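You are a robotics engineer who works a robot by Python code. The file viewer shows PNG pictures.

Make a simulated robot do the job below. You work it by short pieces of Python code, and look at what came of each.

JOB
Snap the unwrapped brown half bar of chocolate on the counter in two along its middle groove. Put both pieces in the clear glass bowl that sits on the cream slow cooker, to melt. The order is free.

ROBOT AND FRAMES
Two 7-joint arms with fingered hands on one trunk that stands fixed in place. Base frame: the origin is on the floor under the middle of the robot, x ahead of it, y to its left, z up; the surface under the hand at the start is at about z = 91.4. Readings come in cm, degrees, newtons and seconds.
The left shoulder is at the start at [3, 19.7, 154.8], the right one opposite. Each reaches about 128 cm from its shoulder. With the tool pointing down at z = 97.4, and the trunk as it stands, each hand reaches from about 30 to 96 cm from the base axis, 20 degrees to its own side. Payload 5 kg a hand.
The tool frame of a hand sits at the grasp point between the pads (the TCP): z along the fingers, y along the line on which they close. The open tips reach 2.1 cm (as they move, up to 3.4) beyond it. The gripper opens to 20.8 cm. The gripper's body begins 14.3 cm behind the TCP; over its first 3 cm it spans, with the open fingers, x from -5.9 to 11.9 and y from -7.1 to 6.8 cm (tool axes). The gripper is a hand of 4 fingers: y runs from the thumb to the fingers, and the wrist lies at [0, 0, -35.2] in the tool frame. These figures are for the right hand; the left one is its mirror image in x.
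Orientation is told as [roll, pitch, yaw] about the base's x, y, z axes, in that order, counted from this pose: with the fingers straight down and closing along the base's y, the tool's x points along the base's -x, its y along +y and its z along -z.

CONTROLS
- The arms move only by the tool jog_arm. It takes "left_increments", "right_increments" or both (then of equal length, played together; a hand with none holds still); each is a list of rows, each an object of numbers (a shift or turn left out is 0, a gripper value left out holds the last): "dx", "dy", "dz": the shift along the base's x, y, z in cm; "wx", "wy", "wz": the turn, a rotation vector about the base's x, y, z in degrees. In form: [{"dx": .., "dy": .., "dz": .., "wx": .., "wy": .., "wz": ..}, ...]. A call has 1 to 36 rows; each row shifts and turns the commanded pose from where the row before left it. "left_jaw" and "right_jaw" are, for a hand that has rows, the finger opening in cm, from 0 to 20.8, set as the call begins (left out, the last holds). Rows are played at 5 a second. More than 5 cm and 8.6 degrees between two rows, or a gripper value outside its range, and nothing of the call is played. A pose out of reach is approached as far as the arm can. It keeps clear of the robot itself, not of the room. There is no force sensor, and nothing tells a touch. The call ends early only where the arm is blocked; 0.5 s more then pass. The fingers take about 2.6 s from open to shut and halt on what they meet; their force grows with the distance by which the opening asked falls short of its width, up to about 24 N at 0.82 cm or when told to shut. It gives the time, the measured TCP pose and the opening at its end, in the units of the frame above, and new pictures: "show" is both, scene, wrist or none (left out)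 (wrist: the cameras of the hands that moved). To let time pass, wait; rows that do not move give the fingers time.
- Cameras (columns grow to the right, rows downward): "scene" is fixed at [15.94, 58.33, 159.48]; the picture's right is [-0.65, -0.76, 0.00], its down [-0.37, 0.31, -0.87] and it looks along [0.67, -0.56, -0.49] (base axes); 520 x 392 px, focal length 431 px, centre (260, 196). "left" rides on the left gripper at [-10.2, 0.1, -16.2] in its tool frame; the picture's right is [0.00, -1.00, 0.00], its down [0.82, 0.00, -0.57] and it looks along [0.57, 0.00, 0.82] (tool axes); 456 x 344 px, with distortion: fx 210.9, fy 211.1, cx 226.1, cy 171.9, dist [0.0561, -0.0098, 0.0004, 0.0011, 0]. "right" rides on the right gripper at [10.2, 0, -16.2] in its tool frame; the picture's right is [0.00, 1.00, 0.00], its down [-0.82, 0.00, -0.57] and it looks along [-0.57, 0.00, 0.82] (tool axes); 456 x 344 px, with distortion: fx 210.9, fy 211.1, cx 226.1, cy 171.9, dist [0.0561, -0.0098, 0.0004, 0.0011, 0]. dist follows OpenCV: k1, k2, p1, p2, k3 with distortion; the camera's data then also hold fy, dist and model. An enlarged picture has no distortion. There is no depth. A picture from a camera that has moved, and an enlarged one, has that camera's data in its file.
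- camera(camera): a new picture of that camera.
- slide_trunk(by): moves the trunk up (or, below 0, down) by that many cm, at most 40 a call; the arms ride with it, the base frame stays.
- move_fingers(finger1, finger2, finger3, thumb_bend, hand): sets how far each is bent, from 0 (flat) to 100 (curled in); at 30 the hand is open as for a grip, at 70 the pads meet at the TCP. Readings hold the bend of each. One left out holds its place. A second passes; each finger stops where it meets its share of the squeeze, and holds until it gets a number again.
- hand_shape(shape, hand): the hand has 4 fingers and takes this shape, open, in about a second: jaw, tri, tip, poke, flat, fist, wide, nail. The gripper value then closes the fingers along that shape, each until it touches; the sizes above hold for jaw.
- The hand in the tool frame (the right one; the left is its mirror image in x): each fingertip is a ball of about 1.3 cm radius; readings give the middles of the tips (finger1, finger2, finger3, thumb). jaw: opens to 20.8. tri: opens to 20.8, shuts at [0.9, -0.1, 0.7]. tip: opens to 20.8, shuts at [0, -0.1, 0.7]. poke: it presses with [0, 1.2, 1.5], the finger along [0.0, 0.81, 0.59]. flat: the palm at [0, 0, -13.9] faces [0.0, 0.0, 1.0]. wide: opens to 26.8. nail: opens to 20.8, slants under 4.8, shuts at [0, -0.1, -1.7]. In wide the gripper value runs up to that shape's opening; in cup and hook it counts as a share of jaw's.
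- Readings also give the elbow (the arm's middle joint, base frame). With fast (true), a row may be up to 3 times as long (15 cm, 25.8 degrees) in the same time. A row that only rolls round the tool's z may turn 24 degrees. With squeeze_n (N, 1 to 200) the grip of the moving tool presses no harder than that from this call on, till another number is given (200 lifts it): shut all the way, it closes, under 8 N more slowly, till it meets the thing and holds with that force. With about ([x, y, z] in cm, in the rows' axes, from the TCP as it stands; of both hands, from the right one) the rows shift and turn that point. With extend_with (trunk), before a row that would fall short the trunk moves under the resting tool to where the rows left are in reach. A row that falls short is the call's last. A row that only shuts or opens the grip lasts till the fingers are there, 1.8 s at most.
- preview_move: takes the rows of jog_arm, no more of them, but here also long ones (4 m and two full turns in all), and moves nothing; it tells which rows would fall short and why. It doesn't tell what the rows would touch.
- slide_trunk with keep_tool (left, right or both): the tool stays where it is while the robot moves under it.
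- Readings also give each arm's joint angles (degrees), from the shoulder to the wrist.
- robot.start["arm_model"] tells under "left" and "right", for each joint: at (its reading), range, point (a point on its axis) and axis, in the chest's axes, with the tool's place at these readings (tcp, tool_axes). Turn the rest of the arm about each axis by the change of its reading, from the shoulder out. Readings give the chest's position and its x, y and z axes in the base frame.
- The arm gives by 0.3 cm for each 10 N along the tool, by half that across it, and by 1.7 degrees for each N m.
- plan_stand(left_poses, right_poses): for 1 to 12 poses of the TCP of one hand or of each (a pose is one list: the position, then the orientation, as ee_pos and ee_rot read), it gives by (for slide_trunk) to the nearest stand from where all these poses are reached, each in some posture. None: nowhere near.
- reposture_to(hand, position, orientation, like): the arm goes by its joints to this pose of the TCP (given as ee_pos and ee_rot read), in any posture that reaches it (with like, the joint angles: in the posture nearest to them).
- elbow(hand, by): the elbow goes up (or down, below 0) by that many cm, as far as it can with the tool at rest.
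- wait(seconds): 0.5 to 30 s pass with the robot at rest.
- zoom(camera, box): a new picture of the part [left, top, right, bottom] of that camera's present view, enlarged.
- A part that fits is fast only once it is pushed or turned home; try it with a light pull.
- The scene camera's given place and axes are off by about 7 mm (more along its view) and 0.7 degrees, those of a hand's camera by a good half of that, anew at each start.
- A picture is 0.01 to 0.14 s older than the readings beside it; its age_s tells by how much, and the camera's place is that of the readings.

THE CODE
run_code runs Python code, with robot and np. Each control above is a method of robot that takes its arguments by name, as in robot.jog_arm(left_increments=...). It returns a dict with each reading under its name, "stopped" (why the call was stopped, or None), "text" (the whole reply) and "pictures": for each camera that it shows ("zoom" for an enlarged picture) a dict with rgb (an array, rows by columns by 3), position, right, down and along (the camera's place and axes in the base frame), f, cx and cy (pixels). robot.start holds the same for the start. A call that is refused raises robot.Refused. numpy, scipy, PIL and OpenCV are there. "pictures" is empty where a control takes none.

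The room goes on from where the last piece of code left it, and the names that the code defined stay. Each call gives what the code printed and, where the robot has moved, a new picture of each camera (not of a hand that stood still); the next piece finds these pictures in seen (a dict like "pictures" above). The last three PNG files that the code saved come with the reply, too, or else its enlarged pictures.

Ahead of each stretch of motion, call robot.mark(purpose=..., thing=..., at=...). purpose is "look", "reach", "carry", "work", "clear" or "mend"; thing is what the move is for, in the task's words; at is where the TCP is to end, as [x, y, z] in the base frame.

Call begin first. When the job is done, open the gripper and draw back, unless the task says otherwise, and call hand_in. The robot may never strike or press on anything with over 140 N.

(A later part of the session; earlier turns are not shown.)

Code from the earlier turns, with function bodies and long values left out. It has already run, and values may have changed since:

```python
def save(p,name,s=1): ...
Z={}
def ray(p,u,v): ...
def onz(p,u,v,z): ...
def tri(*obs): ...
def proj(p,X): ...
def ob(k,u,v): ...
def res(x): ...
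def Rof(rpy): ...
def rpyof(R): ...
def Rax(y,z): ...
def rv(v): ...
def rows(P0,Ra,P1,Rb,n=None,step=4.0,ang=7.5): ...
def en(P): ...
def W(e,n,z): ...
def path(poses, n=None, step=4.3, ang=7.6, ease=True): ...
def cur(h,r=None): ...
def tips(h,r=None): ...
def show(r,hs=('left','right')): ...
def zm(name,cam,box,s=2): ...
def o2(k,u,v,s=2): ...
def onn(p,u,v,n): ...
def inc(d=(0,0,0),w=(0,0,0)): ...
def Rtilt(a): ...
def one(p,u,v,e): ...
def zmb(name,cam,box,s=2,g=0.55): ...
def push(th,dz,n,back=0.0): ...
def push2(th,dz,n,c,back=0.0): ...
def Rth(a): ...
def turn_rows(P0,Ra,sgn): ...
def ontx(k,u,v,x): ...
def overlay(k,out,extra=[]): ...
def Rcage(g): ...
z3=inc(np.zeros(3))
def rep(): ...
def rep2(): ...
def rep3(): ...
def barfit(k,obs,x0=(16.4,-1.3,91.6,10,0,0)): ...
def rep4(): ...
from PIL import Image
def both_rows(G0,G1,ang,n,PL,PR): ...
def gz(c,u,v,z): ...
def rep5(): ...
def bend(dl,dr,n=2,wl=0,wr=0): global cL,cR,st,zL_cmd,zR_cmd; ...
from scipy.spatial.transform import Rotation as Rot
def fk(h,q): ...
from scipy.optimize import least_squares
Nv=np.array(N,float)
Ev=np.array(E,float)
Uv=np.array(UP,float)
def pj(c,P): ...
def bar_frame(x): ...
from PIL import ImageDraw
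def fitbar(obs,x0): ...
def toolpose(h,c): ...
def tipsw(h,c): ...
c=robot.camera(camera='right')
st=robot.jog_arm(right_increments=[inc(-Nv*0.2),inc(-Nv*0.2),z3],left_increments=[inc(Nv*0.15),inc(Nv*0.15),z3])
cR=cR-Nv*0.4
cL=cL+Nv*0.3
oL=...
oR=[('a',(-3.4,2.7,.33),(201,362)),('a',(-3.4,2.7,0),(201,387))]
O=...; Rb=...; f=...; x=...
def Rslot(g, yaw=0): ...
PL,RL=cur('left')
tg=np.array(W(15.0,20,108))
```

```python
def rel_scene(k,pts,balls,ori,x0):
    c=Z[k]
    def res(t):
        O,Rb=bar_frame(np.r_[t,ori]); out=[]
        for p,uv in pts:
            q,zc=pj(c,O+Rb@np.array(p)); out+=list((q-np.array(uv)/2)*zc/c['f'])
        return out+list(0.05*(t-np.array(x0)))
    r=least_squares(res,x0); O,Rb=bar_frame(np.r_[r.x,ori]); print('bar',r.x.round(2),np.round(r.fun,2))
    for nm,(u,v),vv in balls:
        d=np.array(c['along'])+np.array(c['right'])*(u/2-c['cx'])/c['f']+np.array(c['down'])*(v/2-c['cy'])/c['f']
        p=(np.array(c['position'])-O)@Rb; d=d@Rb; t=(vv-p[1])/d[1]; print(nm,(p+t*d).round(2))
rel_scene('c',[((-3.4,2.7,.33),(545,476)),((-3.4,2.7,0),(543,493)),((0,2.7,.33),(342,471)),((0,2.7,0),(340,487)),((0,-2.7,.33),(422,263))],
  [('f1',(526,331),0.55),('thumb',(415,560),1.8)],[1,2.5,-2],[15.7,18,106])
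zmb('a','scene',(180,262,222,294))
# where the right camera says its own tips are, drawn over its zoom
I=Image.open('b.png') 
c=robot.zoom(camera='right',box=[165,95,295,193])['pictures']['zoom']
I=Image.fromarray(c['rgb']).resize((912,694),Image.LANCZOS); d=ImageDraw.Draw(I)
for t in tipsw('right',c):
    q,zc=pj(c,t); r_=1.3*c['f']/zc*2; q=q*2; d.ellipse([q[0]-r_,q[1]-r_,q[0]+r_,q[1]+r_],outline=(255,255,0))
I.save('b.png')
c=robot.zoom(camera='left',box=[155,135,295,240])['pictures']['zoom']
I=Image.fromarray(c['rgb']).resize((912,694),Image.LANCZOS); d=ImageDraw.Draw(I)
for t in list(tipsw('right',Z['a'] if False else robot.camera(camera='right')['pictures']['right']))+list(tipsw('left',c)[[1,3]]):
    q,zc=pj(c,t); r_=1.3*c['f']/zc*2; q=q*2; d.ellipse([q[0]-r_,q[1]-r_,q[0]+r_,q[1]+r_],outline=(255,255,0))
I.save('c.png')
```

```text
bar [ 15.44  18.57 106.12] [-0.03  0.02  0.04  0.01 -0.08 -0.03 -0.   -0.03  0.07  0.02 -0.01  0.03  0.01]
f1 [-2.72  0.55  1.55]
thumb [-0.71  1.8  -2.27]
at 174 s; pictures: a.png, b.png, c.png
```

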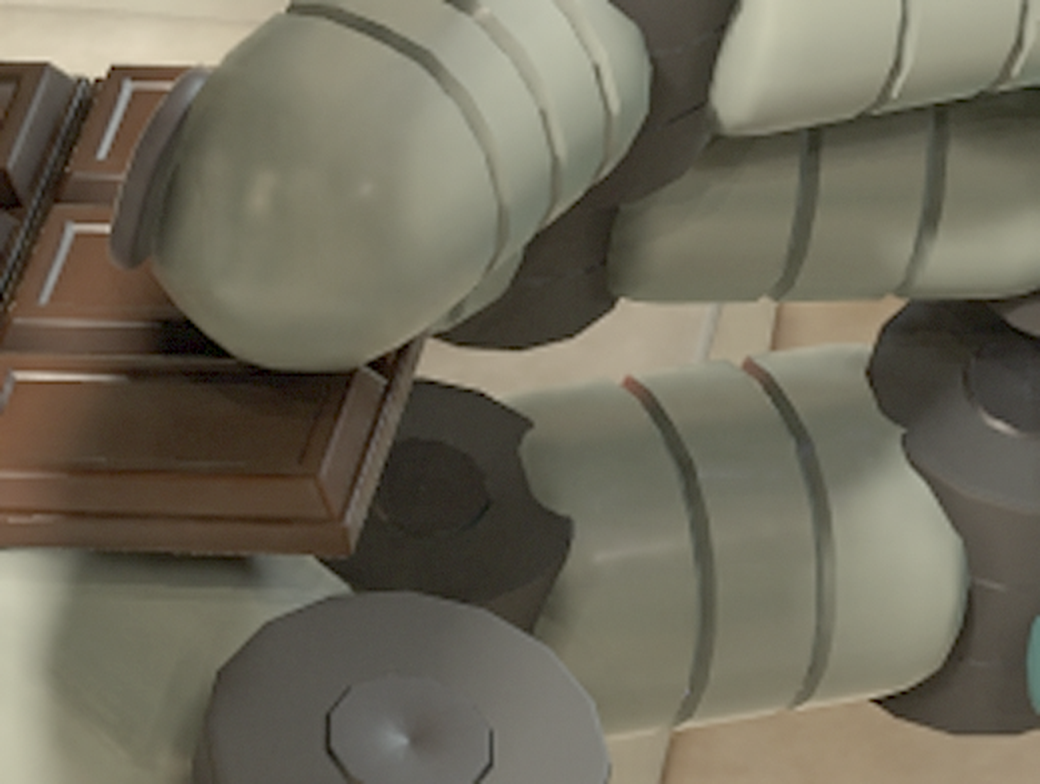

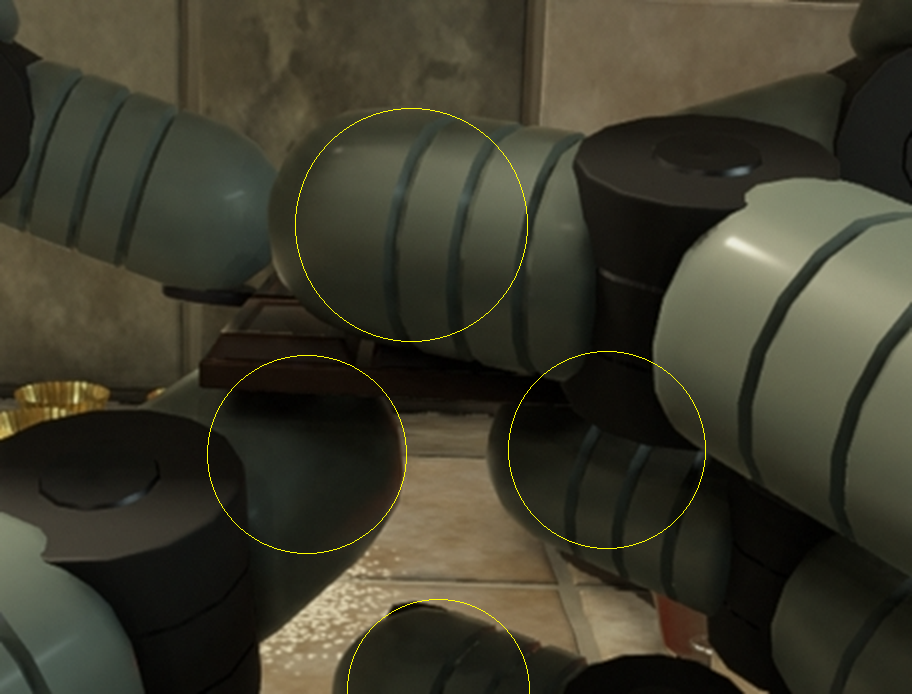

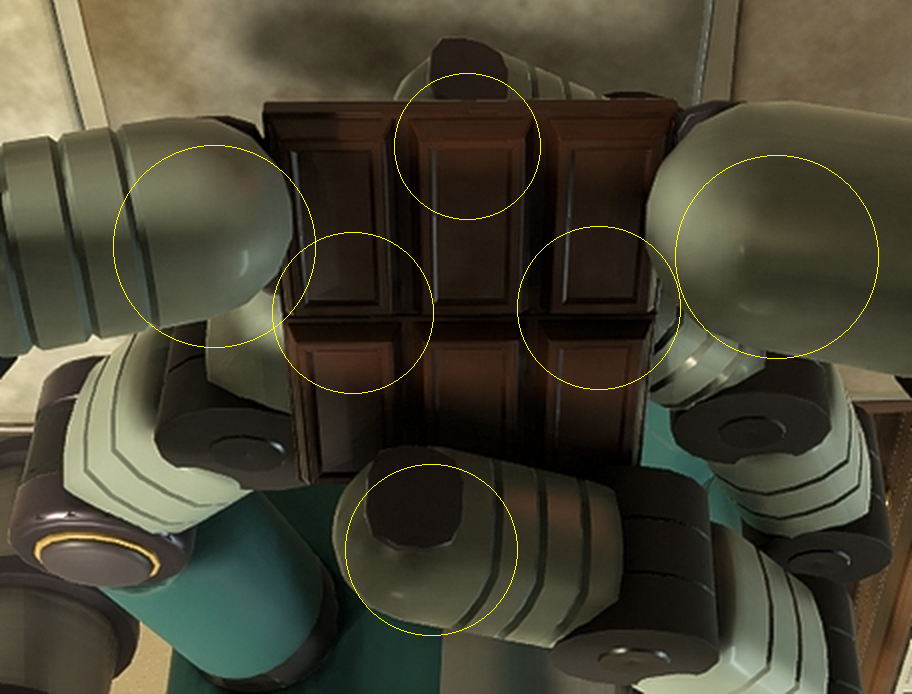

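```python
def hand_pts(h,P,R,bends):
    # rough sphere model: (centre, radius)
    sg=1 if h=='right' else -1
    tab_b=[26,30,50,60,70,74,78]
    tip=np.array([[12.4,.6],[11.7,.8],[6.8,2.0],[4.0,1.8],[1.3,.8],[.13,.12],[-.9,-.8]])
    k1=np.array([[12.4,-2.9],[11.8,-2.7],[8.3,-1.1],[6.3,-.9],[4.1,-1.2],[3.3,-1.3],[2.5,-1.7]])
    k2=np.array([[11.2,-7.8],[10.8,-7.4],[9.4,-6.1],[8.7,-5.5],[7.9,-5.2],[7.6,-5.0],[7.2,-4.9]])
    out=[]
    for b,xx,sy in zip(bends,(3.7*sg,0,-3.7*sg,0),(1,1,1,-1)):
        ch=[np.array([np.interp(b,tab_b,T[:,0]),np.interp(b,tab_b,T[:,1])]) for T in (tip,k1,k2)]+[np.array([4.5,-14])]
        for a_,b_,r in zip(ch[:-1],ch[1:],(1.4,1.6,1.9)):
            for t in np.linspace(0,1,5):
                p=a_+(b_-a_)*t; out.append((P+R@np.array([xx,sy*p[0],p[1]]),r))
    for z in (-18,-21): out.append((P+R@np.array([0,0,z]),6.5))
    for z in (-27,-35): out.append((P+R@np.array([0,0,z]),5.0))
    out.append((P+R@np.array([10.2*sg,0,-17]),2.5))
    return np.array([o[0] for o in out]),np.array([o[1] for o in out])
def clear(A,B):
    D=np.linalg.norm(A[0][:,None]-B[0][None],axis=2)-A[1][:,None]-B[1][None]; return D.min()
PL,RL=cur('left'); PR,RR=cur('right')
HR=hand_pts('right',PR,RR,[76,66,74,69])
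O,Rb=bar_frame(np.array([15.75,17.75,105.9,1,5,-2.5]))
BP=np.array([O+Rb@np.array([u,v,.3]) for u in np.linspace(-3.2,3.2,9) for v in np.linspace(-2.5,2.5,7)]); HB=(BP,np.full(len(BP),.35))
def Rslot(g,yaw=20):
    R=np.c_[-Uv,Nv,-Ev]; return rv(Ev*g)@rv(Uv*yaw)@R
Rs=Rslot(6); print('tool z in e,n',Rs[:,2]@Ev,Rs[:,2]@Nv)
if Rs[:,2]@Nv>0: print('wrong sign')
tipt=O+Rb@np.array([1.35,0,-1.3]); Pf=tipt-Rs@np.array([3.7,.13,.12]); print('final',en(Pf))
Ppre=Pf+Ev*8.5+Nv*2.0+Uv*(-0.5)
P1=PL-RL[:,2]*9
from scipy.spatial.transform import Slerp
sl=Slerp([0,1],Rot.from_matrix([RL,Rs]))
def bez(ps,t):
    ps=[np.array(p) for p in ps]
    while len(ps)>1: ps=[a+(b-a)*t for a,b in zip(ps[:-1],ps[1:])]
    return ps[0]
n=20; poses=[]
for i in range(1,n+1):
    t=i/n; u=t*t*(3-2*t)*0.6+0.4*t
    poses.append((bez([P1,P1+Uv*5+Ev*4,Ppre+Uv*9+Ev*4,Ppre],u),sl(u).as_matrix()))
for P,R in poses[::2]+poses[-1:]:
    H=hand_pts('left',P,R,[26,30,26,30]); H2=hand_pts('left',P,R,[26,66,26,55])
    print(np.round(en(P),1),'right',round(min(clear(H,HR),clear(H2,HR)),1),'bar',round(min(clear(H,HB),clear(H2,HB)),1),'counter',round((H[0][:,2]-H[1]).min()-91.4,1))
for t in (0,.5,1):
    P=Ppre+(Pf+Nv*1.0-Uv*.5-Ppre)*t; H=hand_pts('left',P,Rs,[30,50,74,28]); print('in',np.round(en(P),1),round(clear(H,HR),1),round(clear(H,HB),1),round((H[0][:,2]-H[1]).min()-91.4,1))
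Lr=[inc(-RL[:,2]*d) for d in (1,2,3,3)]
pp,rr=P1,RL; L2=[]
for P,R in poses:
    L2.append(inc(P-pp,Rot.from_matrix(R@rr.T).as_rotvec(degrees=True))); pp,rr=P,R
print(max(np.linalg.norm([r['wx'],r['wy'],r['wz']]) for r in L2))
print(robot.preview_move(left_increments=Lr+L2+[inc(Pf-Ppre),inc((0,0,0),Ev*30)])['text'])
print(en(gz(robot.start['pictures']['left'],15,45,91.4)))
```

```text
tool z in e,n -0.9396926207859083 0.34014652119437244
wrong sign
final [ 15.786  19.205 108.184]
[ 16.1  20.7 115.1] right 5.8 bar 6.0 counter 21.1
[ 17.1  20.7 115.9] right 6.7 bar 6.9 counter 21.1
[ 18.6  20.8 116.7] right 7.3 bar 7.8 counter 20.5
[ 20.3  20.8 117.1] right 7.4 bar 8.6 counter 19.4
[ 22.2  20.9 116.9] right 7.2 bar 9.1 counter 17.9
[ 23.8  21.  115.9] right 6.6 bar 8.4 counter 16.3
[ 24.9  21.1 114.3] right 5.7 bar 7.1 counter 14.6
[ 25.3  21.2 112.2] right 4.4 bar 5.4 counter 12.9
[ 25.1  21.2 110.1] right 3.0 bar 3.5 counter 11.5
[ 24.6  21.2 108.3] right 2.0 bar 1.8 counter 10.3
[ 24.3  21.2 107.7] right 1.5 bar 1.2 counter 9.9
in [ 24.3  21.2 107.7] 2.7 3.5 10.1
in [ 20.   20.7 107.7] 1.4 1.0 10.1
in [ 15.8  20.2 107.7] -0.5 0.3 10.1
6.9535893977770185
every row is in reach
left fingertips at the last pose, as now bent (base frame): [[80.7, 40.2, 103.8], [74.7, 32.5, 106.3], [77.7, 37.1, 97.8], [72.5, 26.9, 110.3]]
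[65.654 62.208 91.4  ]
at 174 s; pictures: scene
```

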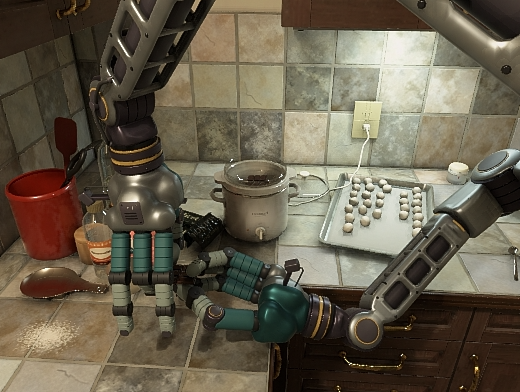

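```python
def Rslot(g,yaw=20):
    R=np.c_[-Uv,Nv,-Ev]; return rv(Ev*g)@rv(-Uv*yaw)@R
Rs=Rslot(6); print('tool z in e,n',Rs[:,2]@Ev,Rs[:,2]@Nv)
Pf=tipt-Rs@np.array([3.7,.13,.12]); print('final',en(Pf))
Ppre=Pf+Ev*7.0+Nv*2.5+Uv*(-0.7)
sl=Slerp([0,1],Rot.from_matrix([RL,Rs]))
n=22; poses=[]
for i in range(1,n+1):
    t=i/n; u=t*t*(3-2*t)*0.6+0.4*t
    poses.append((bez([P1,P1+Uv*5+Ev*4,Ppre+Uv*9+Ev*4+Nv*1,Ppre],u),sl(u).as_matrix()))
for P,R in poses[::2]+poses[-1:]:
    H=hand_pts('left',P,R,[26,30,26,30]); H2=hand_pts('left',P,R,[26,66,26,55])
    print(np.round(en(P),1),'right',round(clear(H,HR),1),round(clear(H2,HR),1),'bar',round(clear(H,HB),1),round(clear(H2,HB),1),'counter',round((H[0][:,2]-H[1]).min()-91.4,1))
for t in (0,.25,.5,.75,1):
    P=Ppre+(Pf+Nv*1.0-Uv*.5-Ppre)*t; H=hand_pts('left',P,Rs,[30,50,74,30]); print('in',np.round(en(P),1),round(clear(H,HR),1),round(clear(H,HB),1),round((H[0][:,2]-H[1]).min()-91.4,1))
for g in (0,15,30):
    R=Rslot(6+g); P=tipt-R@np.array([3.7,.13,.12]); H=hand_pts('left',P,R,[30,74,74,30]); 
    print('g',g,round(clear(H,HR),1),'thumb',round(clear((H[0][45:60],H[1][45:60]),HR),1),round((H[0][:,2]-H[1]).min()-91.4,1))
pp,rr=P1,RL; L2=[]
for P,R in poses:
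    L2.append(inc(P-pp,Rot.from_matrix(R@rr.T).as_rotvec(degrees=True))); pp,rr=P,R
print(max(np.linalg.norm([r['wx'],r['wy'],r['wz']]) for r in L2))
print(robot.preview_move(left_increments=Lr+L2+[inc(Pf-Ppre),inc((0,0,0),Ev*30)])['text'])
```

```text
tool z in e,n -0.9396926207859081 -0.3401465211943724
final [ 15.875  19.287 108.175]
[ 16.1  20.7 115. ] right 9.8 5.8 bar 10.6 6.0 counter 20.9
[ 16.9  20.8 115.8] right 10.0 6.5 bar 10.9 6.6 counter 20.6
[ 18.1  20.9 116.6] right 10.3 7.3 bar 11.3 7.3 counter 19.7
[ 19.5  21.1 117. ] right 10.6 7.7 bar 11.7 7.9 counter 18.3
[ 21.   21.3 117. ] right 10.8 7.8 bar 11.9 8.2 counter 16.7
[ 22.4  21.6 116.4] right 10.8 7.6 bar 12.0 8.2 counter 15.1
[ 23.4  21.9 115.1] right 10.0 7.0 bar 11.8 7.7 counter 13.6
[ 24.   22.  113.5] right 9.1 6.2 bar 10.7 6.7 counter 12.3
[ 24.   22.1 111.6] right 8.3 5.2 bar 9.3 5.4 counter 11.3
[ 23.7  22.  109.6] right 6.2 4.3 bar 8.1 4.0 counter 10.5
[ 23.1  21.8 108.1] right 3.9 2.6 bar 7.4 2.7 counter 9.6
[ 22.9  21.8 107.5] right 3.0 2.0 bar 7.3 2.3 counter 8.8
in [ 22.9  21.8 107.5] 3.0 3.4 8.8
in [ 21.1  21.4 107.5] 2.6 1.8 8.9
in [ 19.4  21.  107.6] 1.4 0.6 8.9
in [ 17.6  20.7 107.6] 0.7 0.3 9.0
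in [ 15.9  20.3 107.7] 0.8 0.3 9.0
g 0 -0.1 thumb 2.9 9.5
g 15 -0.1 thumb 4.2 7.3
g 30 -0.1 thumb 4.5 4.1
7.671425577987249
every row is in reach
left fingertips at the last pose, as now bent (base frame): [[86.5, 34.2, 104.1], [76.9, 31.7, 105.6], [83.5, 31.1, 98.1], [71.3, 29.6, 109.6]]
at 174 s; pictures: scene
```

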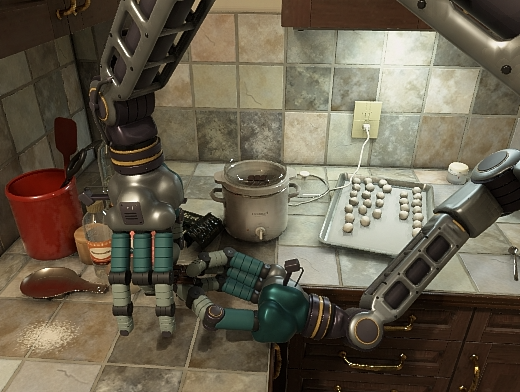

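```python
robot.mark(purpose='clear',thing='half bar of chocolate',at=[float(v) for v in P1])
st=robot.jog_arm(left_increments=[z3,z3,z3,inc(-RL[:,2]*0.6),inc(-RL[:,2]*1.4),inc(-RL[:,2]*2)],left_jaw=5.6)
cL=cL-RL[:,2]*4; zL_cmd=cL[2]
rep5()
```

```text
t 176.6 stopped None
left [75.99, 30.0, 109.44] [ 16.022  20.427 109.44 ] [-0.4, 4.7, 43.2] w 5.6 bend [0.0, 62.0, 0.0, 48.0] 
  tips [[-3.75, 16.36, -1.99], [0.02, 4.11, -0.79], [3.75, 16.33, -1.86], [-0.03, -4.33, -0.92]] 
  q [-1.7, 47.3, -16.1, 81.5, -6.2, 52.9, 128.1] elbow [41.03, 29.92, 170.39]
right [72.96, 26.9, 104.59] [ 16.01   16.093 104.59 ] [170.2, 73.6, 33.7] w 2.65 bend [76.0, 65.0, 74.0, 68.0] 
  tips [[3.74, -0.62, -0.42], [0.01, 2.46, 0.83], [-3.74, 0.13, 0.12], [0.06, -2.14, 0.57]] 
  q [33.1, 108.0, 36.7, 93.5, -77.0, -59.7, 44.4] elbow [41.56, -34.18, 118.26]
chest [0.0042, 0.0008, 1.0] defl R -0.14 L 0.18
[[ 16.86  14.68 108.03]
 [ 13.53  16.78 104.95]
 [ 15.66  17.24 101.04]
 [ 18.13  16.71 104.7 ]]
[[ 20.13  20.64 110.2 ]
 [ 11.7   20.36 110.38]]
defl L [-0.1  -0.01  0.18] 0.18 R [ 0.26  0.37 -0.14] -0.1
right pitch up 16.15
at 177 s; pictures: scene, left, a.png, b.png, c.png
```

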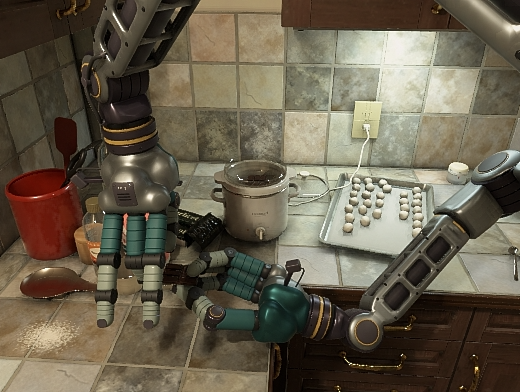

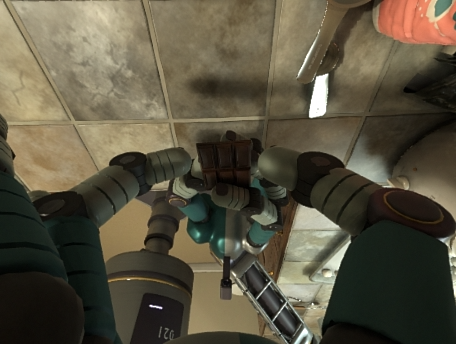

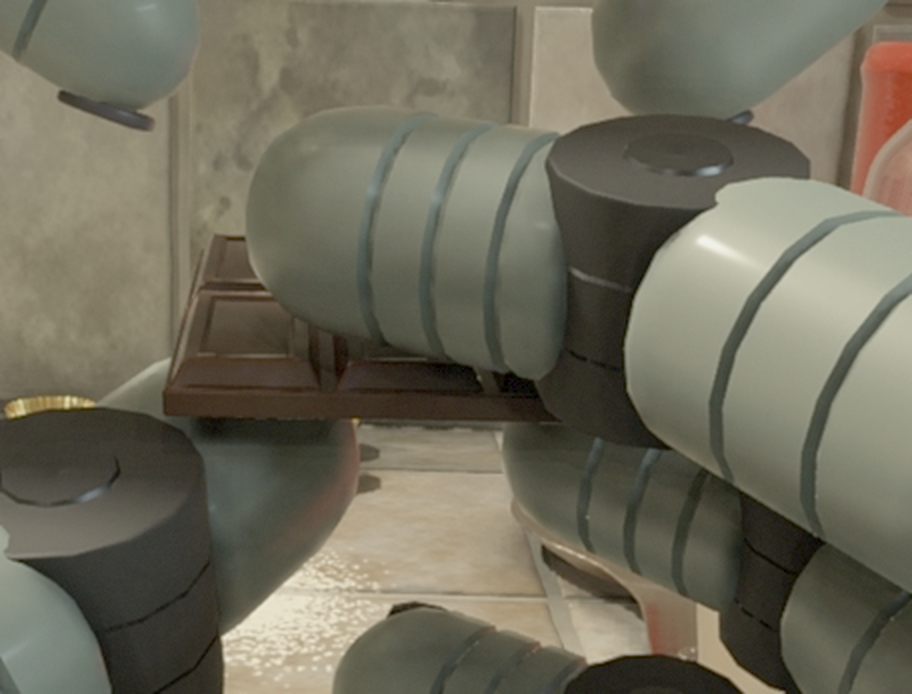

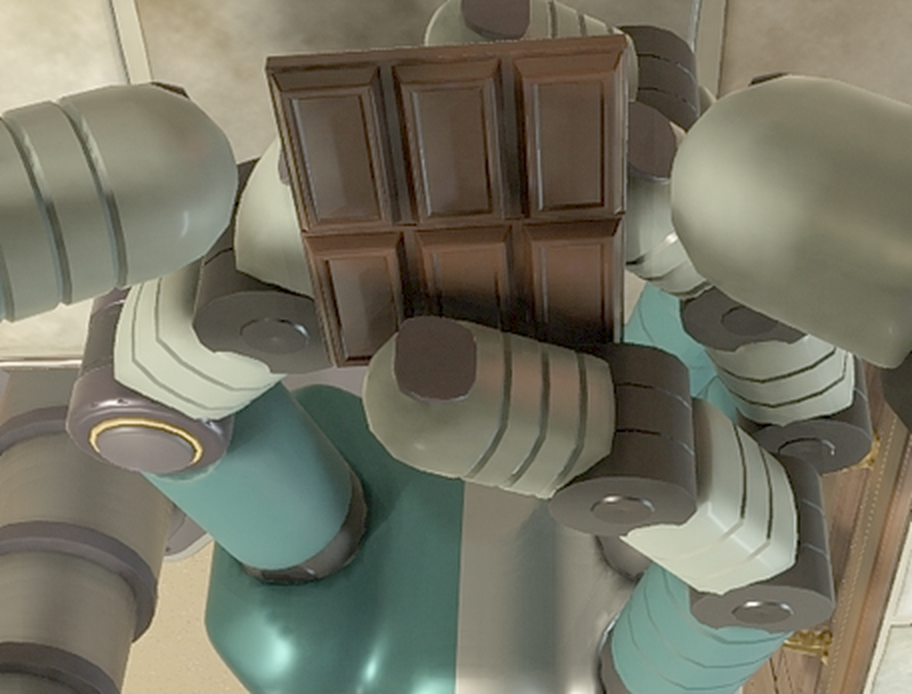

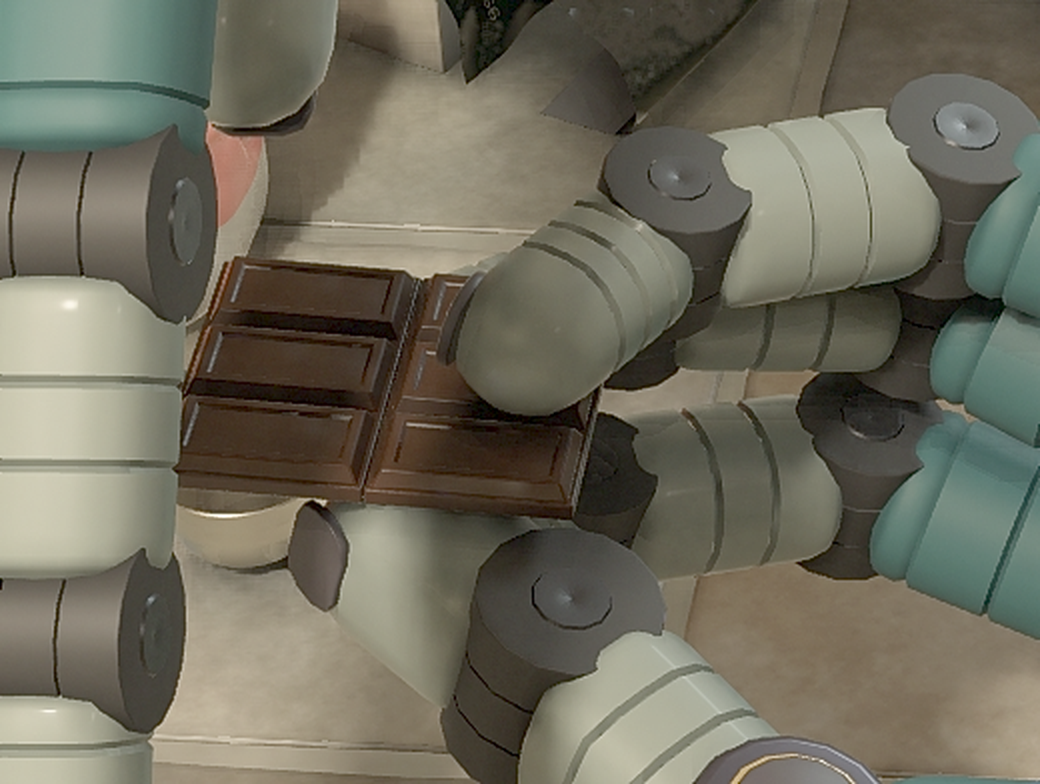

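```python
oL=[('b',(3.4,2.7,0),(266,58)),('b',(3.4,-2.7,0),(626,35)),('b',(0,2.7,.33),(303,234)),('b',(0,-2.7,.33),(624,211)),('b',(-3.4,2.7,.33),(334,368))]
oR=[('a',(-3.4,2.7,.33),(164,391)),('a',(-3.4,2.7,0),(165,414))]
oS=[('c',(-3.4,2.7,.33),(574,503)),('c',(-3.4,2.7,0),(572,518)),('c',(0,2.7,.33),(362,487)),('c',(0,2.7,0),(361,501)),('c',(0,-2.7,.33),(420,277)),('c',(3.4,-2.7,.33),(232,257))]
for nm,o in (('L',oL),('LR',oL+oR),('S',oS)):
    x,f=fitbar(o,[16,18,106,0,0,0]); print(nm,x.round(2),f); O,Rb=bar_frame(x)
    print(np.round([(t-O)@Rb for t in tipsw('right',Z['a'])],2))
x,f=fitbar(oL,[16,18,106,0,0,0])
rel_scene('c',[(p,uv) for _,p,uv in oS],[('f1',(533,340),0.55),('thumb',(408,575),2.0)],list(x[3:]),list(x[:3]))
```

```text
L [ 16.26  17.63 106.19  -0.08  -4.56   2.82] [ 0.02  0.02 -0.03 -0.04 -0.01  0.01  0.04  0.03 -0.02 -0.02]
[[-2.83  0.56  2.24]
 [-1.14 -2.82 -1.03]
 [-0.91 -0.67 -4.94]
 [-1.02  1.78 -1.24]]
LR [ 16.3   17.54 106.07   1.49  -4.27   1.7 ] [ 0.06  0.02 -0.03 -0.03 -0.03  0.02 -0.02  0.02 -0.12 -0.    0.08 -0.02  0.06  0.04]
[[-2.75  0.52  2.32]
 [-0.98 -2.91 -0.84]
 [-0.77 -0.87 -4.82]
 [-0.95  1.68 -1.18]]
S [ 14.5   18.71 105.31  -0.45  -4.98   2.54] [-0.05  0.01 -0.02  0.02  0.02 -0.02  0.04 -0.    0.08 -0.02 -0.07  0.02]
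[[-3.74  2.32  3.24]
 [-2.06 -1.03 -0.06]
 [-1.86  1.14 -3.96]
 [-1.96  3.57 -0.24]]
bar [ 15.15  18.52 105.84] [-0.01 -0.01  0.02 -0.    0.02 -0.02  0.04  0.01  0.06 -0.03 -0.13  0.05 -0.06  0.04 -0.02]
f1 [-2.4   0.55  1.82]
thumb [-0.58  2.   -2.14]
at 177 s; pictures: none, as the robot has not moved
```

```python
xb=np.array([15.93,17.36,106.4,0.5,-4.5,2.6]); O,Rb=bar_frame(xb)
BP=np.array([O+Rb@np.array([u,v,.3]) for u in np.linspace(-3.2,3.2,9) for v in np.linspace(-2.5,2.5,7)]); HB=(BP,np.full(len(BP),.35))
PL,RL=cur('left'); PR,RR=cur('right'); HR=hand_pts('right',PR,RR,[76,65,74,68])
Rs=Rslot(-3.5); tipt=O+Rb@np.array([1.25,0,-1.35]); Pf=tipt-Rs@np.array([3.7,.13,.12]); print('final',en(Pf))
Ppre=Pf+Ev*6.5+Nv*3.0+Uv*(-0.6)
sl=Slerp([0,1],Rot.from_matrix([RL,Rs]))
n=24; poses=[]
for i in range(1,n+1):
    t=i/n; u=t*t*(3-2*t)*0.6+0.4*t; ur=np.clip((u-0.05)/0.95,0,1)
    poses.append((bez([PL,PL+Uv*13+Ev*1,Ppre+Uv*10+Ev*5+Nv*1,Ppre],u),sl(ur).as_matrix()))
for P,R in poses[::2]+poses[-1:]:
    H=hand_pts('left',P,R,[26,30,26,30]); H2=hand_pts('left',P,R,[26,62,26,55])
    print(np.round(en(P),1),'right',round(clear(H,HR),1),round(clear(H2,HR),1),'bar',round(clear(H,HB),1),round(clear(H2,HB),1),'counter',round((H[0][:,2]-H[1]).min()-91.4,1))
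pp,rr=PL,RL; L2=[]
for P,R in poses:
    L2.append(inc(P-pp,Rot.from_matrix(R@rr.T).as_rotvec(degrees=True))); pp,rr=P,R
print(max(np.linalg.norm([r['wx'],r['wy'],r['wz']]) for r in L2),max(np.linalg.norm([r['dx'],r['dy'],r['dz']]) for r in L2))
pv=robot.preview_move(left_increments=L2); print(pv['text'])
```

```text
final [ 16.158  18.404 108.841]
[ 16.1  20.4 110.2] right 6.5 2.3 bar 7.8 0.1 counter 16.4
[ 16.4  20.5 112.1] right 7.6 3.7 bar 8.4 1.9 counter 17.9
[ 17.   20.5 114.2] right 8.5 5.2 bar 9.3 3.7 counter 18.7
[ 18.1  20.7 116. ] right 9.4 6.5 bar 10.2 5.4 counter 18.8
[ 19.4  20.9 117.2] right 10.2 7.5 bar 11.2 6.7 counter 18.3
[ 20.9  21.2 117.6] right 10.7 7.9 bar 11.8 7.6 counter 17.6
[ 22.3  21.4 117.1] right 10.7 7.7 bar 12.2 7.9 counter 16.6
[ 23.3  21.6 116. ] right 9.8 7.1 bar 11.9 7.5 counter 15.6
[ 23.9  21.7 114.3] right 8.9 6.1 bar 10.3 6.7 counter 14.6
[ 23.9  21.7 112.3] right 8.1 5.0 bar 8.8 5.4 counter 13.8
[ 23.5  21.6 110.4] right 5.2 3.9 bar 7.7 4.0 counter 13.1
[ 22.9  21.5 108.8] right 2.8 2.1 bar 7.0 2.9 counter 11.7
[ 22.7  21.4 108.2] right 2.0 1.4 bar 6.9 2.5 counter 10.7
7.641699017689951 1.0944498123432331
every row is in reach
left fingertips at the last pose, as now bent (base frame): [[85.6, 44.0, 112.8], [75.2, 37.8, 108.4], [85.9, 44.3, 105.5], [67.5, 34.4, 107.9]]
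at 177 s; pictures: scene
```

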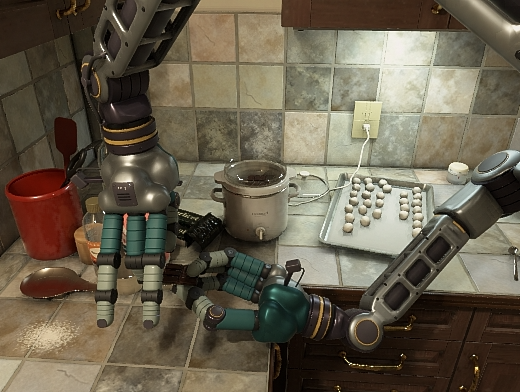

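```python
robot.mark(purpose='reach',thing='half bar of chocolate',at=[float(v) for v in Pf])
st=robot.jog_arm(left_increments=L2,left_jaw=20.8)
cL=cL+(Ppre-PL); zL_cmd=cL[2]
show(st)
st=robot.move_fingers(hand='left',finger1=35,finger2=52,finger3=74,thumb_bend=28)
def rep6():
    show(st)
    print('defl L',np.round(np.array(st['left_ee_pos'])-cL,2),'R',np.round(np.array(st['right_ee_pos'])-cR,2))
    zmb('a','right',(165,105,295,203)); zmb('b','left',(140,110,320,246))
    c=robot.camera(camera='scene')['pictures']['scene']; q,_=pj(c,np.array(W(16,18,106.4)))
    zmb('c','scene',(int(q[0])-45,int(q[1])-34,int(q[0])+45,int(q[1])+34))
rep6()
```

```text
t 183.0 stopped None
left [71.97, 35.28, 108.2] [ 22.59   21.376 108.2  ] [63.7, -86.6, -128.1] w 20.77 bend [0.0, 30.0, 0.0, 30.0] 
  tips [[-3.75, 16.36, -1.99], [0.0, 11.71, 0.83], [3.75, 16.33, -1.86], [-0.01, -12.05, 0.64]] 
  q [78.1, 84.7, 62.6, 74.5, 2.5, 64.9, -31.1] elbow [16.72, 63.5, 129.58]
right [72.98, 26.93, 104.6] [ 16.017  16.128 104.6  ] [170.2, 73.6, 33.7] w 2.65 bend [76.0, 65.0, 74.0, 68.0] 
  tips [[3.74, -0.62, -0.42], [0.01, 2.46, 0.83], [-3.74, 0.13, 0.12], [0.06, -2.14, 0.57]] 
  q [33.2, 108.0, 36.6, 93.2, -77.3, -59.8, 44.8] elbow [41.75, -34.31, 118.0]
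t 184.2 stopped None
left [71.96, 35.29, 108.19] [ 22.604  21.376 108.19 ] [63.8, -86.6, -128.2] w 24.17 bend [21.0, 41.0, 23.0, 26.0] 
  tips [[-3.73, 13.06, 0.25], [-0.02, 8.59, 1.39], [3.76, 12.79, 0.54], [0.09, -12.26, 0.41]] 
  q [78.0, 84.7, 62.6, 74.4, 2.5, 65.0, -31.1] elbow [16.99, 63.94, 129.42]
right [72.99, 26.94, 104.59] [ 16.017  16.142 104.59 ] [170.2, 73.6, 33.7] w 2.65 bend [76.0, 65.0, 74.0, 68.0] 
  tips [[3.74, -0.62, -0.42], [0.01, 2.46, 0.83], [-3.74, 0.13, 0.12], [0.06, -2.14, 0.57]] 
  q [33.2, 108.0, 36.6, 93.3, -77.2, -59.8, 44.8] elbow [41.75, -34.31, 118.0]
defl L [-0.08 -0.06  0.13] R [ 0.29  0.41 -0.14]
at 184 s; pictures: scene, left, a.png, b.png, c.png
```

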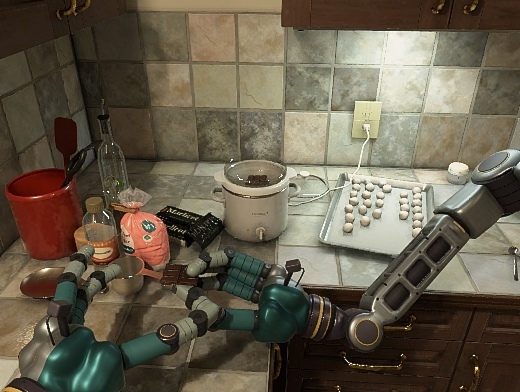

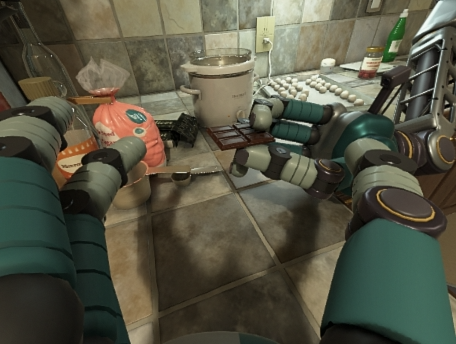

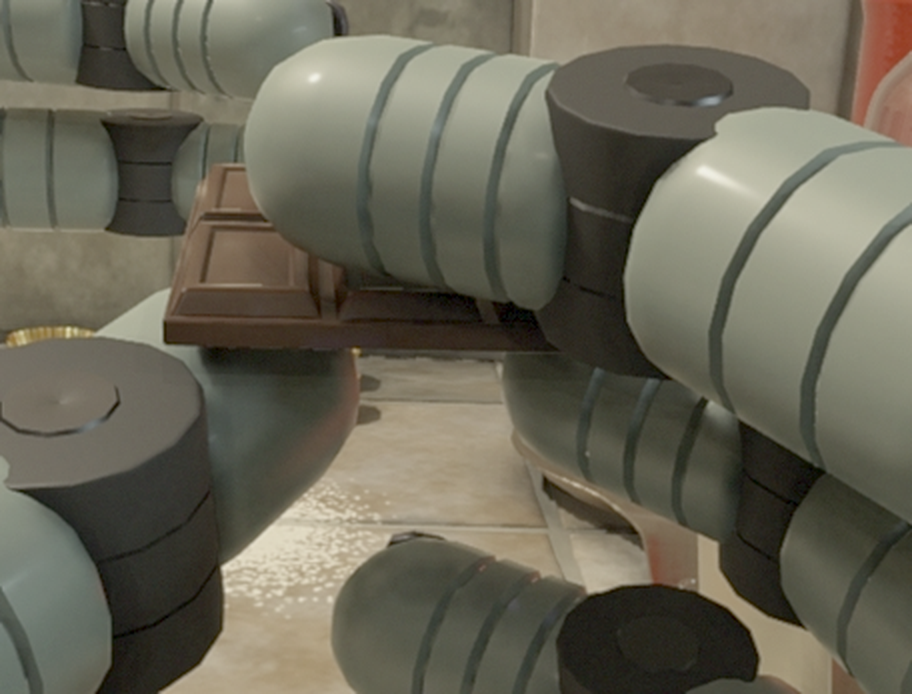

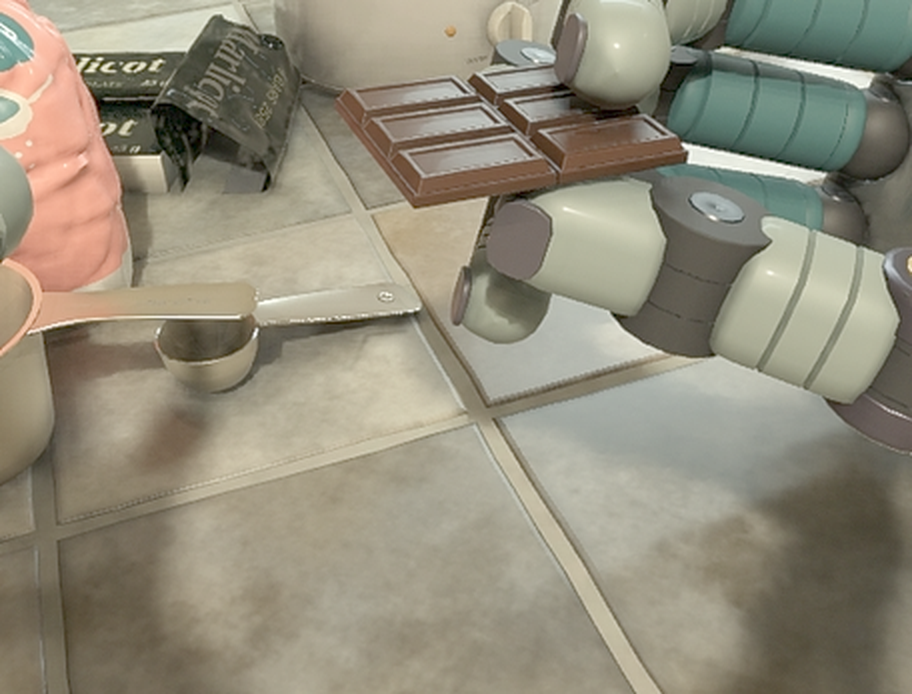

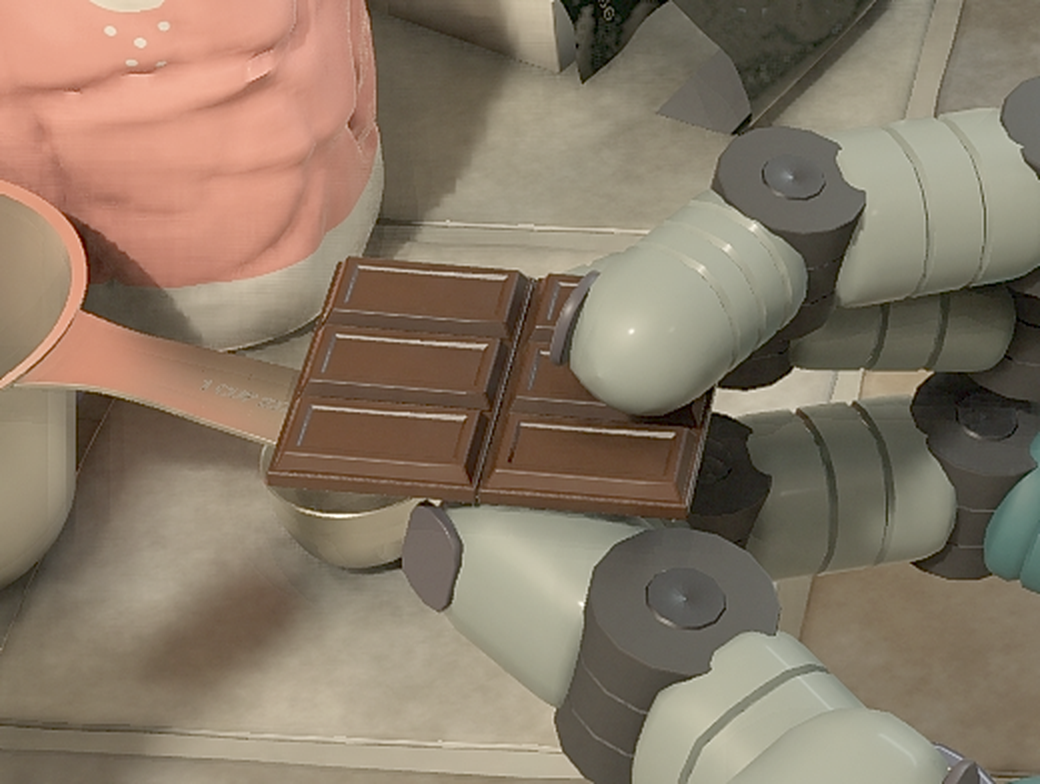

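```python
def fixL(k):
    c=dict(Z[k]); c['position']=np.array(c['position'])+0.33*np.array(c['right'])+0.35*np.array(c['down']); Z[k+'x']=c; return k+'x'
kb=fixL('b')
oL=[(kb,(3.4,2.7,.33),(415,196)),(kb,(3.4,2.7,0),(416,207)),(kb,(3.4,-2.7,.33),(336,100)),(kb,(0,2.7,.33),(557,175)),(kb,(0,2.7,0),(557,185)),(kb,(-3.4,2.7,.33),(686,153)),(kb,(-3.4,2.7,0),(686,164))]
x,f=fitbar(oL,xb); print('L',x.round(2),f)
oR=[('a',(-3.4,2.7,.33),(164,320)),('a',(-3.4,2.7,0),(165,343))]
x2,f=fitbar(oL+oR,xb); print('LR',x2.round(2),f)
oS=[('c',(-3.4,2.7,.33),(688,503)),('c',(-3.4,2.7,0),(686,518)),('c',(0,2.7,.33),(476,487)),('c',(0,2.7,0),(475,501)),('c',(0,-2.7,.33),(534,277)),('c',(3.4,-2.7,.33),(346,257)),('c',(3.4,2.7,.33),(266,472)),('c',(3.4,2.7,0),(267,486))]
x3,f=fitbar(oS,xb); print('S',x3.round(2),f)
```

```text
L [ 16.33  16.95 106.34   0.68  -5.41   2.5 ] [ 0.01 -0.02 -0.02  0.04  0.   -0.    0.02 -0.05 -0.01  0.02  0.02 -0.02 -0.03  0.03]
LR [ 16.38  16.97 106.37   0.76  -5.42   2.49] [ 0.01 -0.02 -0.02  0.04 -0.01 -0.    0.02 -0.05 -0.01  0.02  0.03 -0.02 -0.02  0.03  0.01 -0.03 -0.    0.04]
S [ 14.98  18.58 105.7   -0.61  -4.13   2.31] [-0.04  0.   -0.01  0.01  0.   -0.    0.03  0.02  0.08 -0.04 -0.08  0.04  0.01 -0.03  0.01 -0.  ]
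at 184 s; pictures: none, as the robot has not moved
```

```python
xb=np.array([16.33,16.95,106.34,0.5,-5,2.5]); O,Rb=bar_frame(xb)
PL,RL=cur('left')
Pf=O+Rb@np.array([1.3,0,-1.35])-RL@np.array([3.75,.13,.12])
Pm=Pf+Rb@np.array([1.3,0,-0.6]); print(en(PL),en(Pm),en(Pf))
n=14; L2=[]; pp=PL
for i in range(1,n+1):
    t=i/n; u=t*t*(3-2*t)
    P=bez([PL,Pm+Nv*1.8+Ev*1.0,Pm],u); L2.append(inc(P-pp)); pp=P
st=robot.jog_arm(left_increments=L2+[z3]); cL=cL+(Pm-PL)
rep6()
```

```text
[ 22.604  21.376 108.19 ] [ 16.596  19.405 108.364] [ 16.533  18.059 108.848]
t 187.7 stopped None
left [74.75, 29.7, 108.23] [ 16.696  19.344 108.23 ] [63.8, -86.6, -128.2] w 22.27 bend [35.0, 52.0, 73.0, 30.0] 
  tips [[-3.74, 10.39, 0.81], [0.04, 5.88, 0.85], [3.7, 0.41, 0.34], [0.01, -13.07, 0.26]] 
  q [75.2, 86.0, 63.0, 77.4, 2.3, 58.8, -30.7] elbow [19.1, 62.7, 128.68]
right [72.99, 26.93, 104.59] [ 16.01   16.135 104.59 ] [170.2, 73.6, 33.7] w 2.65 bend [76.0, 65.0, 74.0, 68.0] 
  tips [[3.74, -0.62, -0.42], [0.01, 2.46, 0.83], [-3.74, 0.13, 0.12], [0.06, -2.14, 0.57]] 
  q [33.2, 107.9, 36.7, 93.5, -77.1, -59.7, 44.6] elbow [41.86, -34.87, 118.08]
defl L [-0.19 -0.04 -0.  ] R [ 0.29  0.4  -0.14]
at 188 s; pictures: scene, left, a.png, b.png, c.png
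```

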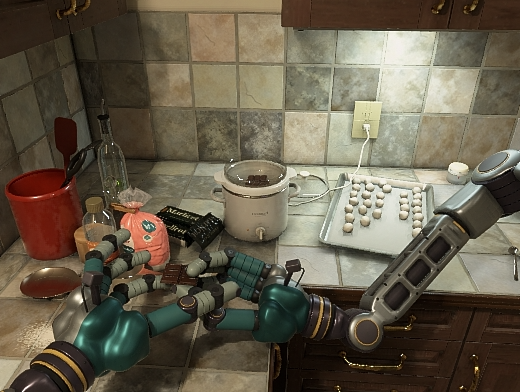

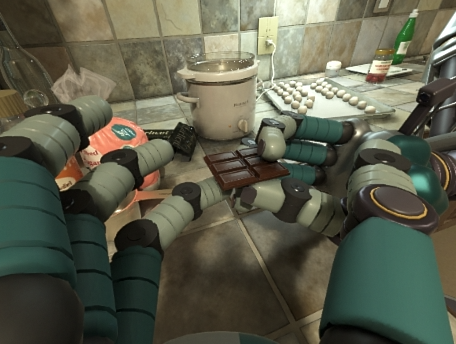

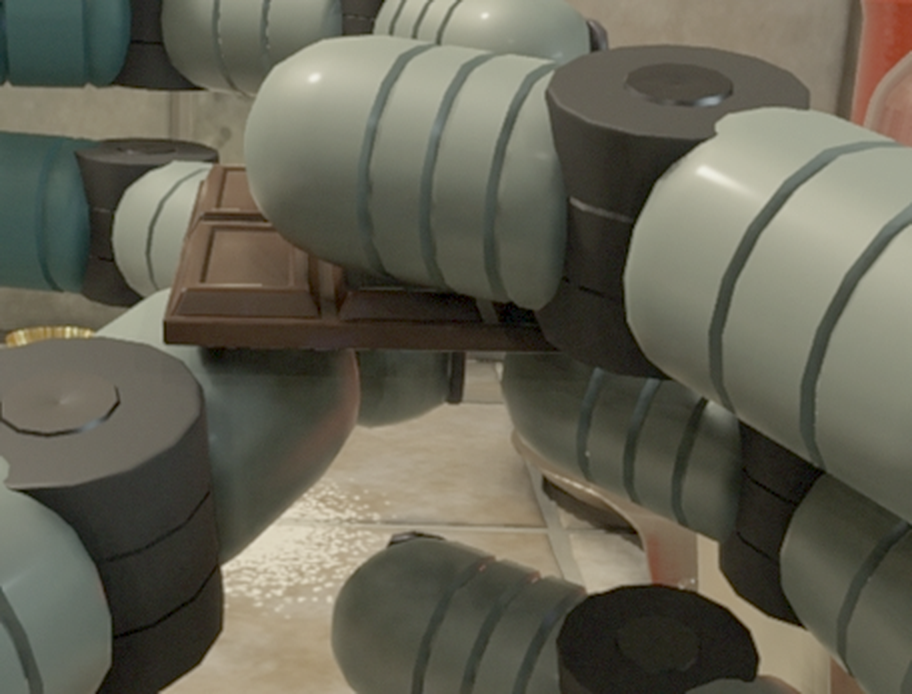

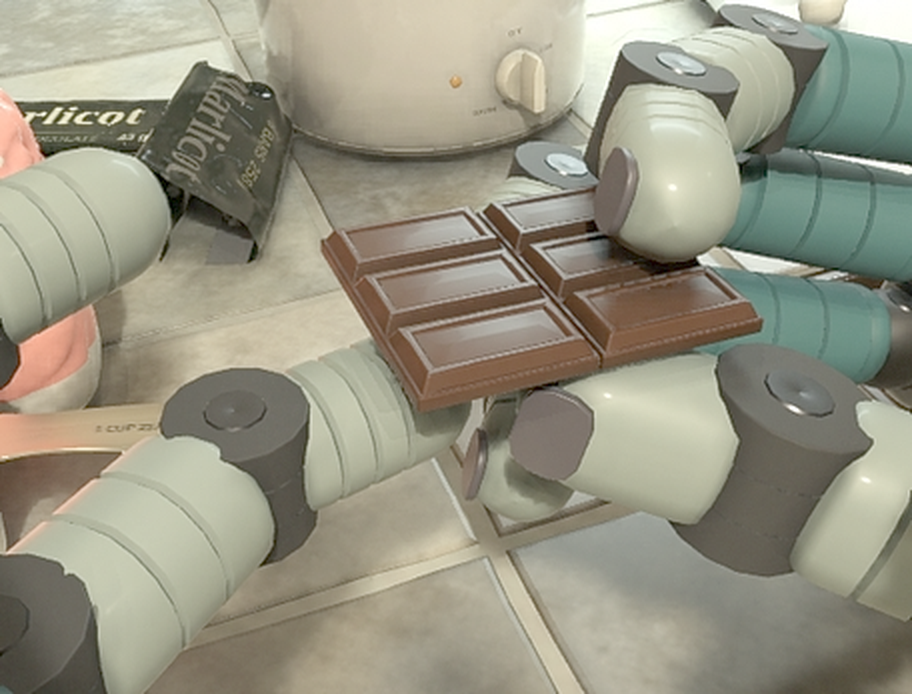

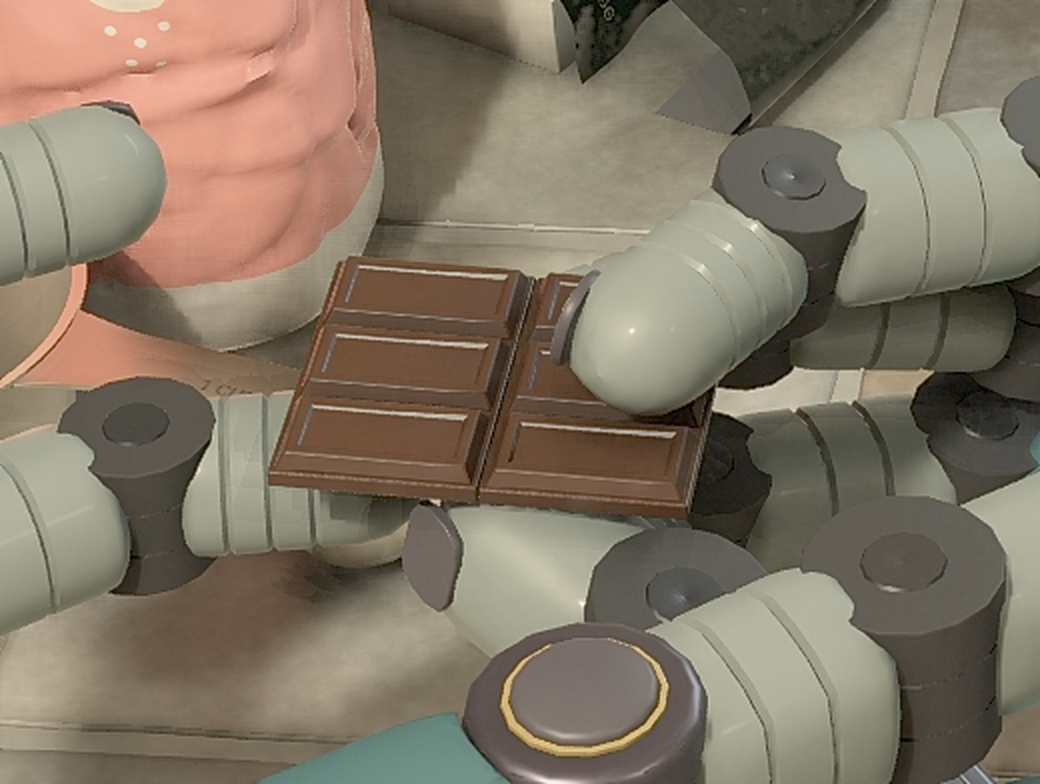

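```python
kb=fixL('b')
oL=[(kb,(3.4,2.7,.33),(420,402)),(kb,(3.4,2.7,0),(421,413)),(kb,(3.4,-2.7,.33),(322,242)),(kb,(0,2.7,.33),(600,356)),(kb,(0,2.7,0),(600,369)),(kb,(-3.4,2.7,.33),(762,317)),(kb,(-3.4,2.7,0),(761,331))]
x,f=fitbar(oL,xb); print('L',x.round(2),f); O,Rb=bar_frame(x)
print(np.round([(t-O)@Rb for t in tipsw('left',Z['b'])],2))
print(np.round([(t-O)@Rb for t in tipsw('right',Z['a'])],2))
def ray_bar(k,uv,O,Rb,axis,val):
    c=Z[k]; d=np.array(c['along'])+np.array(c['right'])*(uv[0]/2-c['cx'])/c['f']+np.array(c['down'])*(uv[1]/2-c['cy'])/c['f']
    p=(np.array(c['position'])-O)@Rb; d=d@Rb; return p+d*(val-p[axis])/d[axis]
x2,f=fitbar(oL+oR,xb); O2,Rb2=bar_frame(x2); print(x2.round(2),f)
print('f3 from right cam',ray_bar('a',(378,333),O2,Rb2,0,2.8).round(2))
print('R f1 from left cam',ray_bar(kb,(672,193),O,Rb,1,0.8).round(2), 'R thumb nail',ray_bar(kb,(552,432),O,Rb,1,3.0).round(2))
print('L f3 knuckle top',ray_bar(kb,(238,408),O,Rb,1,0.8).round(2))
```

```text
L [ 16.44  16.95 106.37   0.27  -4.06   2.28] [ 0.   -0.04 -0.02  0.03  0.01 -0.    0.03 -0.01 -0.01  0.03  0.02 -0.01 -0.03 -0.  ]
[[11.77 -4.41  5.23]
 [ 7.51 -2.72  1.53]
 [ 2.58 -0.16 -2.03]
 [-9.8   5.    1.91]]
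[[-2.18  0.38  2.01]
 [-0.43 -3.01 -1.22]
 [-0.19 -0.89 -5.15]
 [-0.35  1.59 -1.45]]
[ 16.37  16.92 106.32   0.05  -3.95   2.35] [ 0.02 -0.04 -0.    0.03  0.02 -0.    0.02 -0.01 -0.01  0.02 -0.   -0.02 -0.05 -0.01 -0.01 -0.03 -0.02  0.04]
f3 from right cam [ 2.8   0.05 -1.75]
R f1 from left cam [-2.35  0.8   2.14] R thumb nail [ 1.02  3.   -0.86]
L f3 knuckle top [ 6.06  0.8  -0.53]
at 188 s; pictures: none, as the robot has not moved
```

```python
d=Rb@np.array([-1.5,-0.35,0.55])
st=robot.jog_arm(left_increments=[inc(d*w) for w in (.15,.25,.25,.2,.15)]+[z3]); cL=cL+d
rep6()
```

```text
t 189.1 stopped None
left [73.94, 28.37, 108.73] [ 16.342  17.828 108.73 ] [64.1, -86.5, -128.5] w 22.32 bend [35.0, 52.0, 73.0, 30.0] 
  tips [[-3.74, 10.39, 0.81], [0.04, 5.88, 0.85], [3.69, 0.31, 0.09], [-0.05, -13.08, 0.09]] 
  q [76.2, 85.5, 63.0, 80.9, 2.4, 56.4, -31.0] elbow [17.93, 63.19, 128.83]
right [72.93, 26.9, 104.6] [ 16.032  16.072 104.6  ] [170.2, 73.6, 33.9] w 2.63 bend [76.0, 65.0, 74.0, 68.0] 
  tips [[3.74, -0.62, -0.42], [0.01, 2.46, 0.83], [-3.74, 0.13, 0.12], [0.06, -2.14, 0.57]] 
  q [33.2, 107.9, 36.7, 93.5, -77.1, -59.7, 44.7] elbow [41.86, -34.87, 118.08]
defl L [-0.23  0.01  0.06] R [ 0.23  0.37 -0.13]
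at 189 s; pictures: scene, left, a.png, b.png, c.png
```

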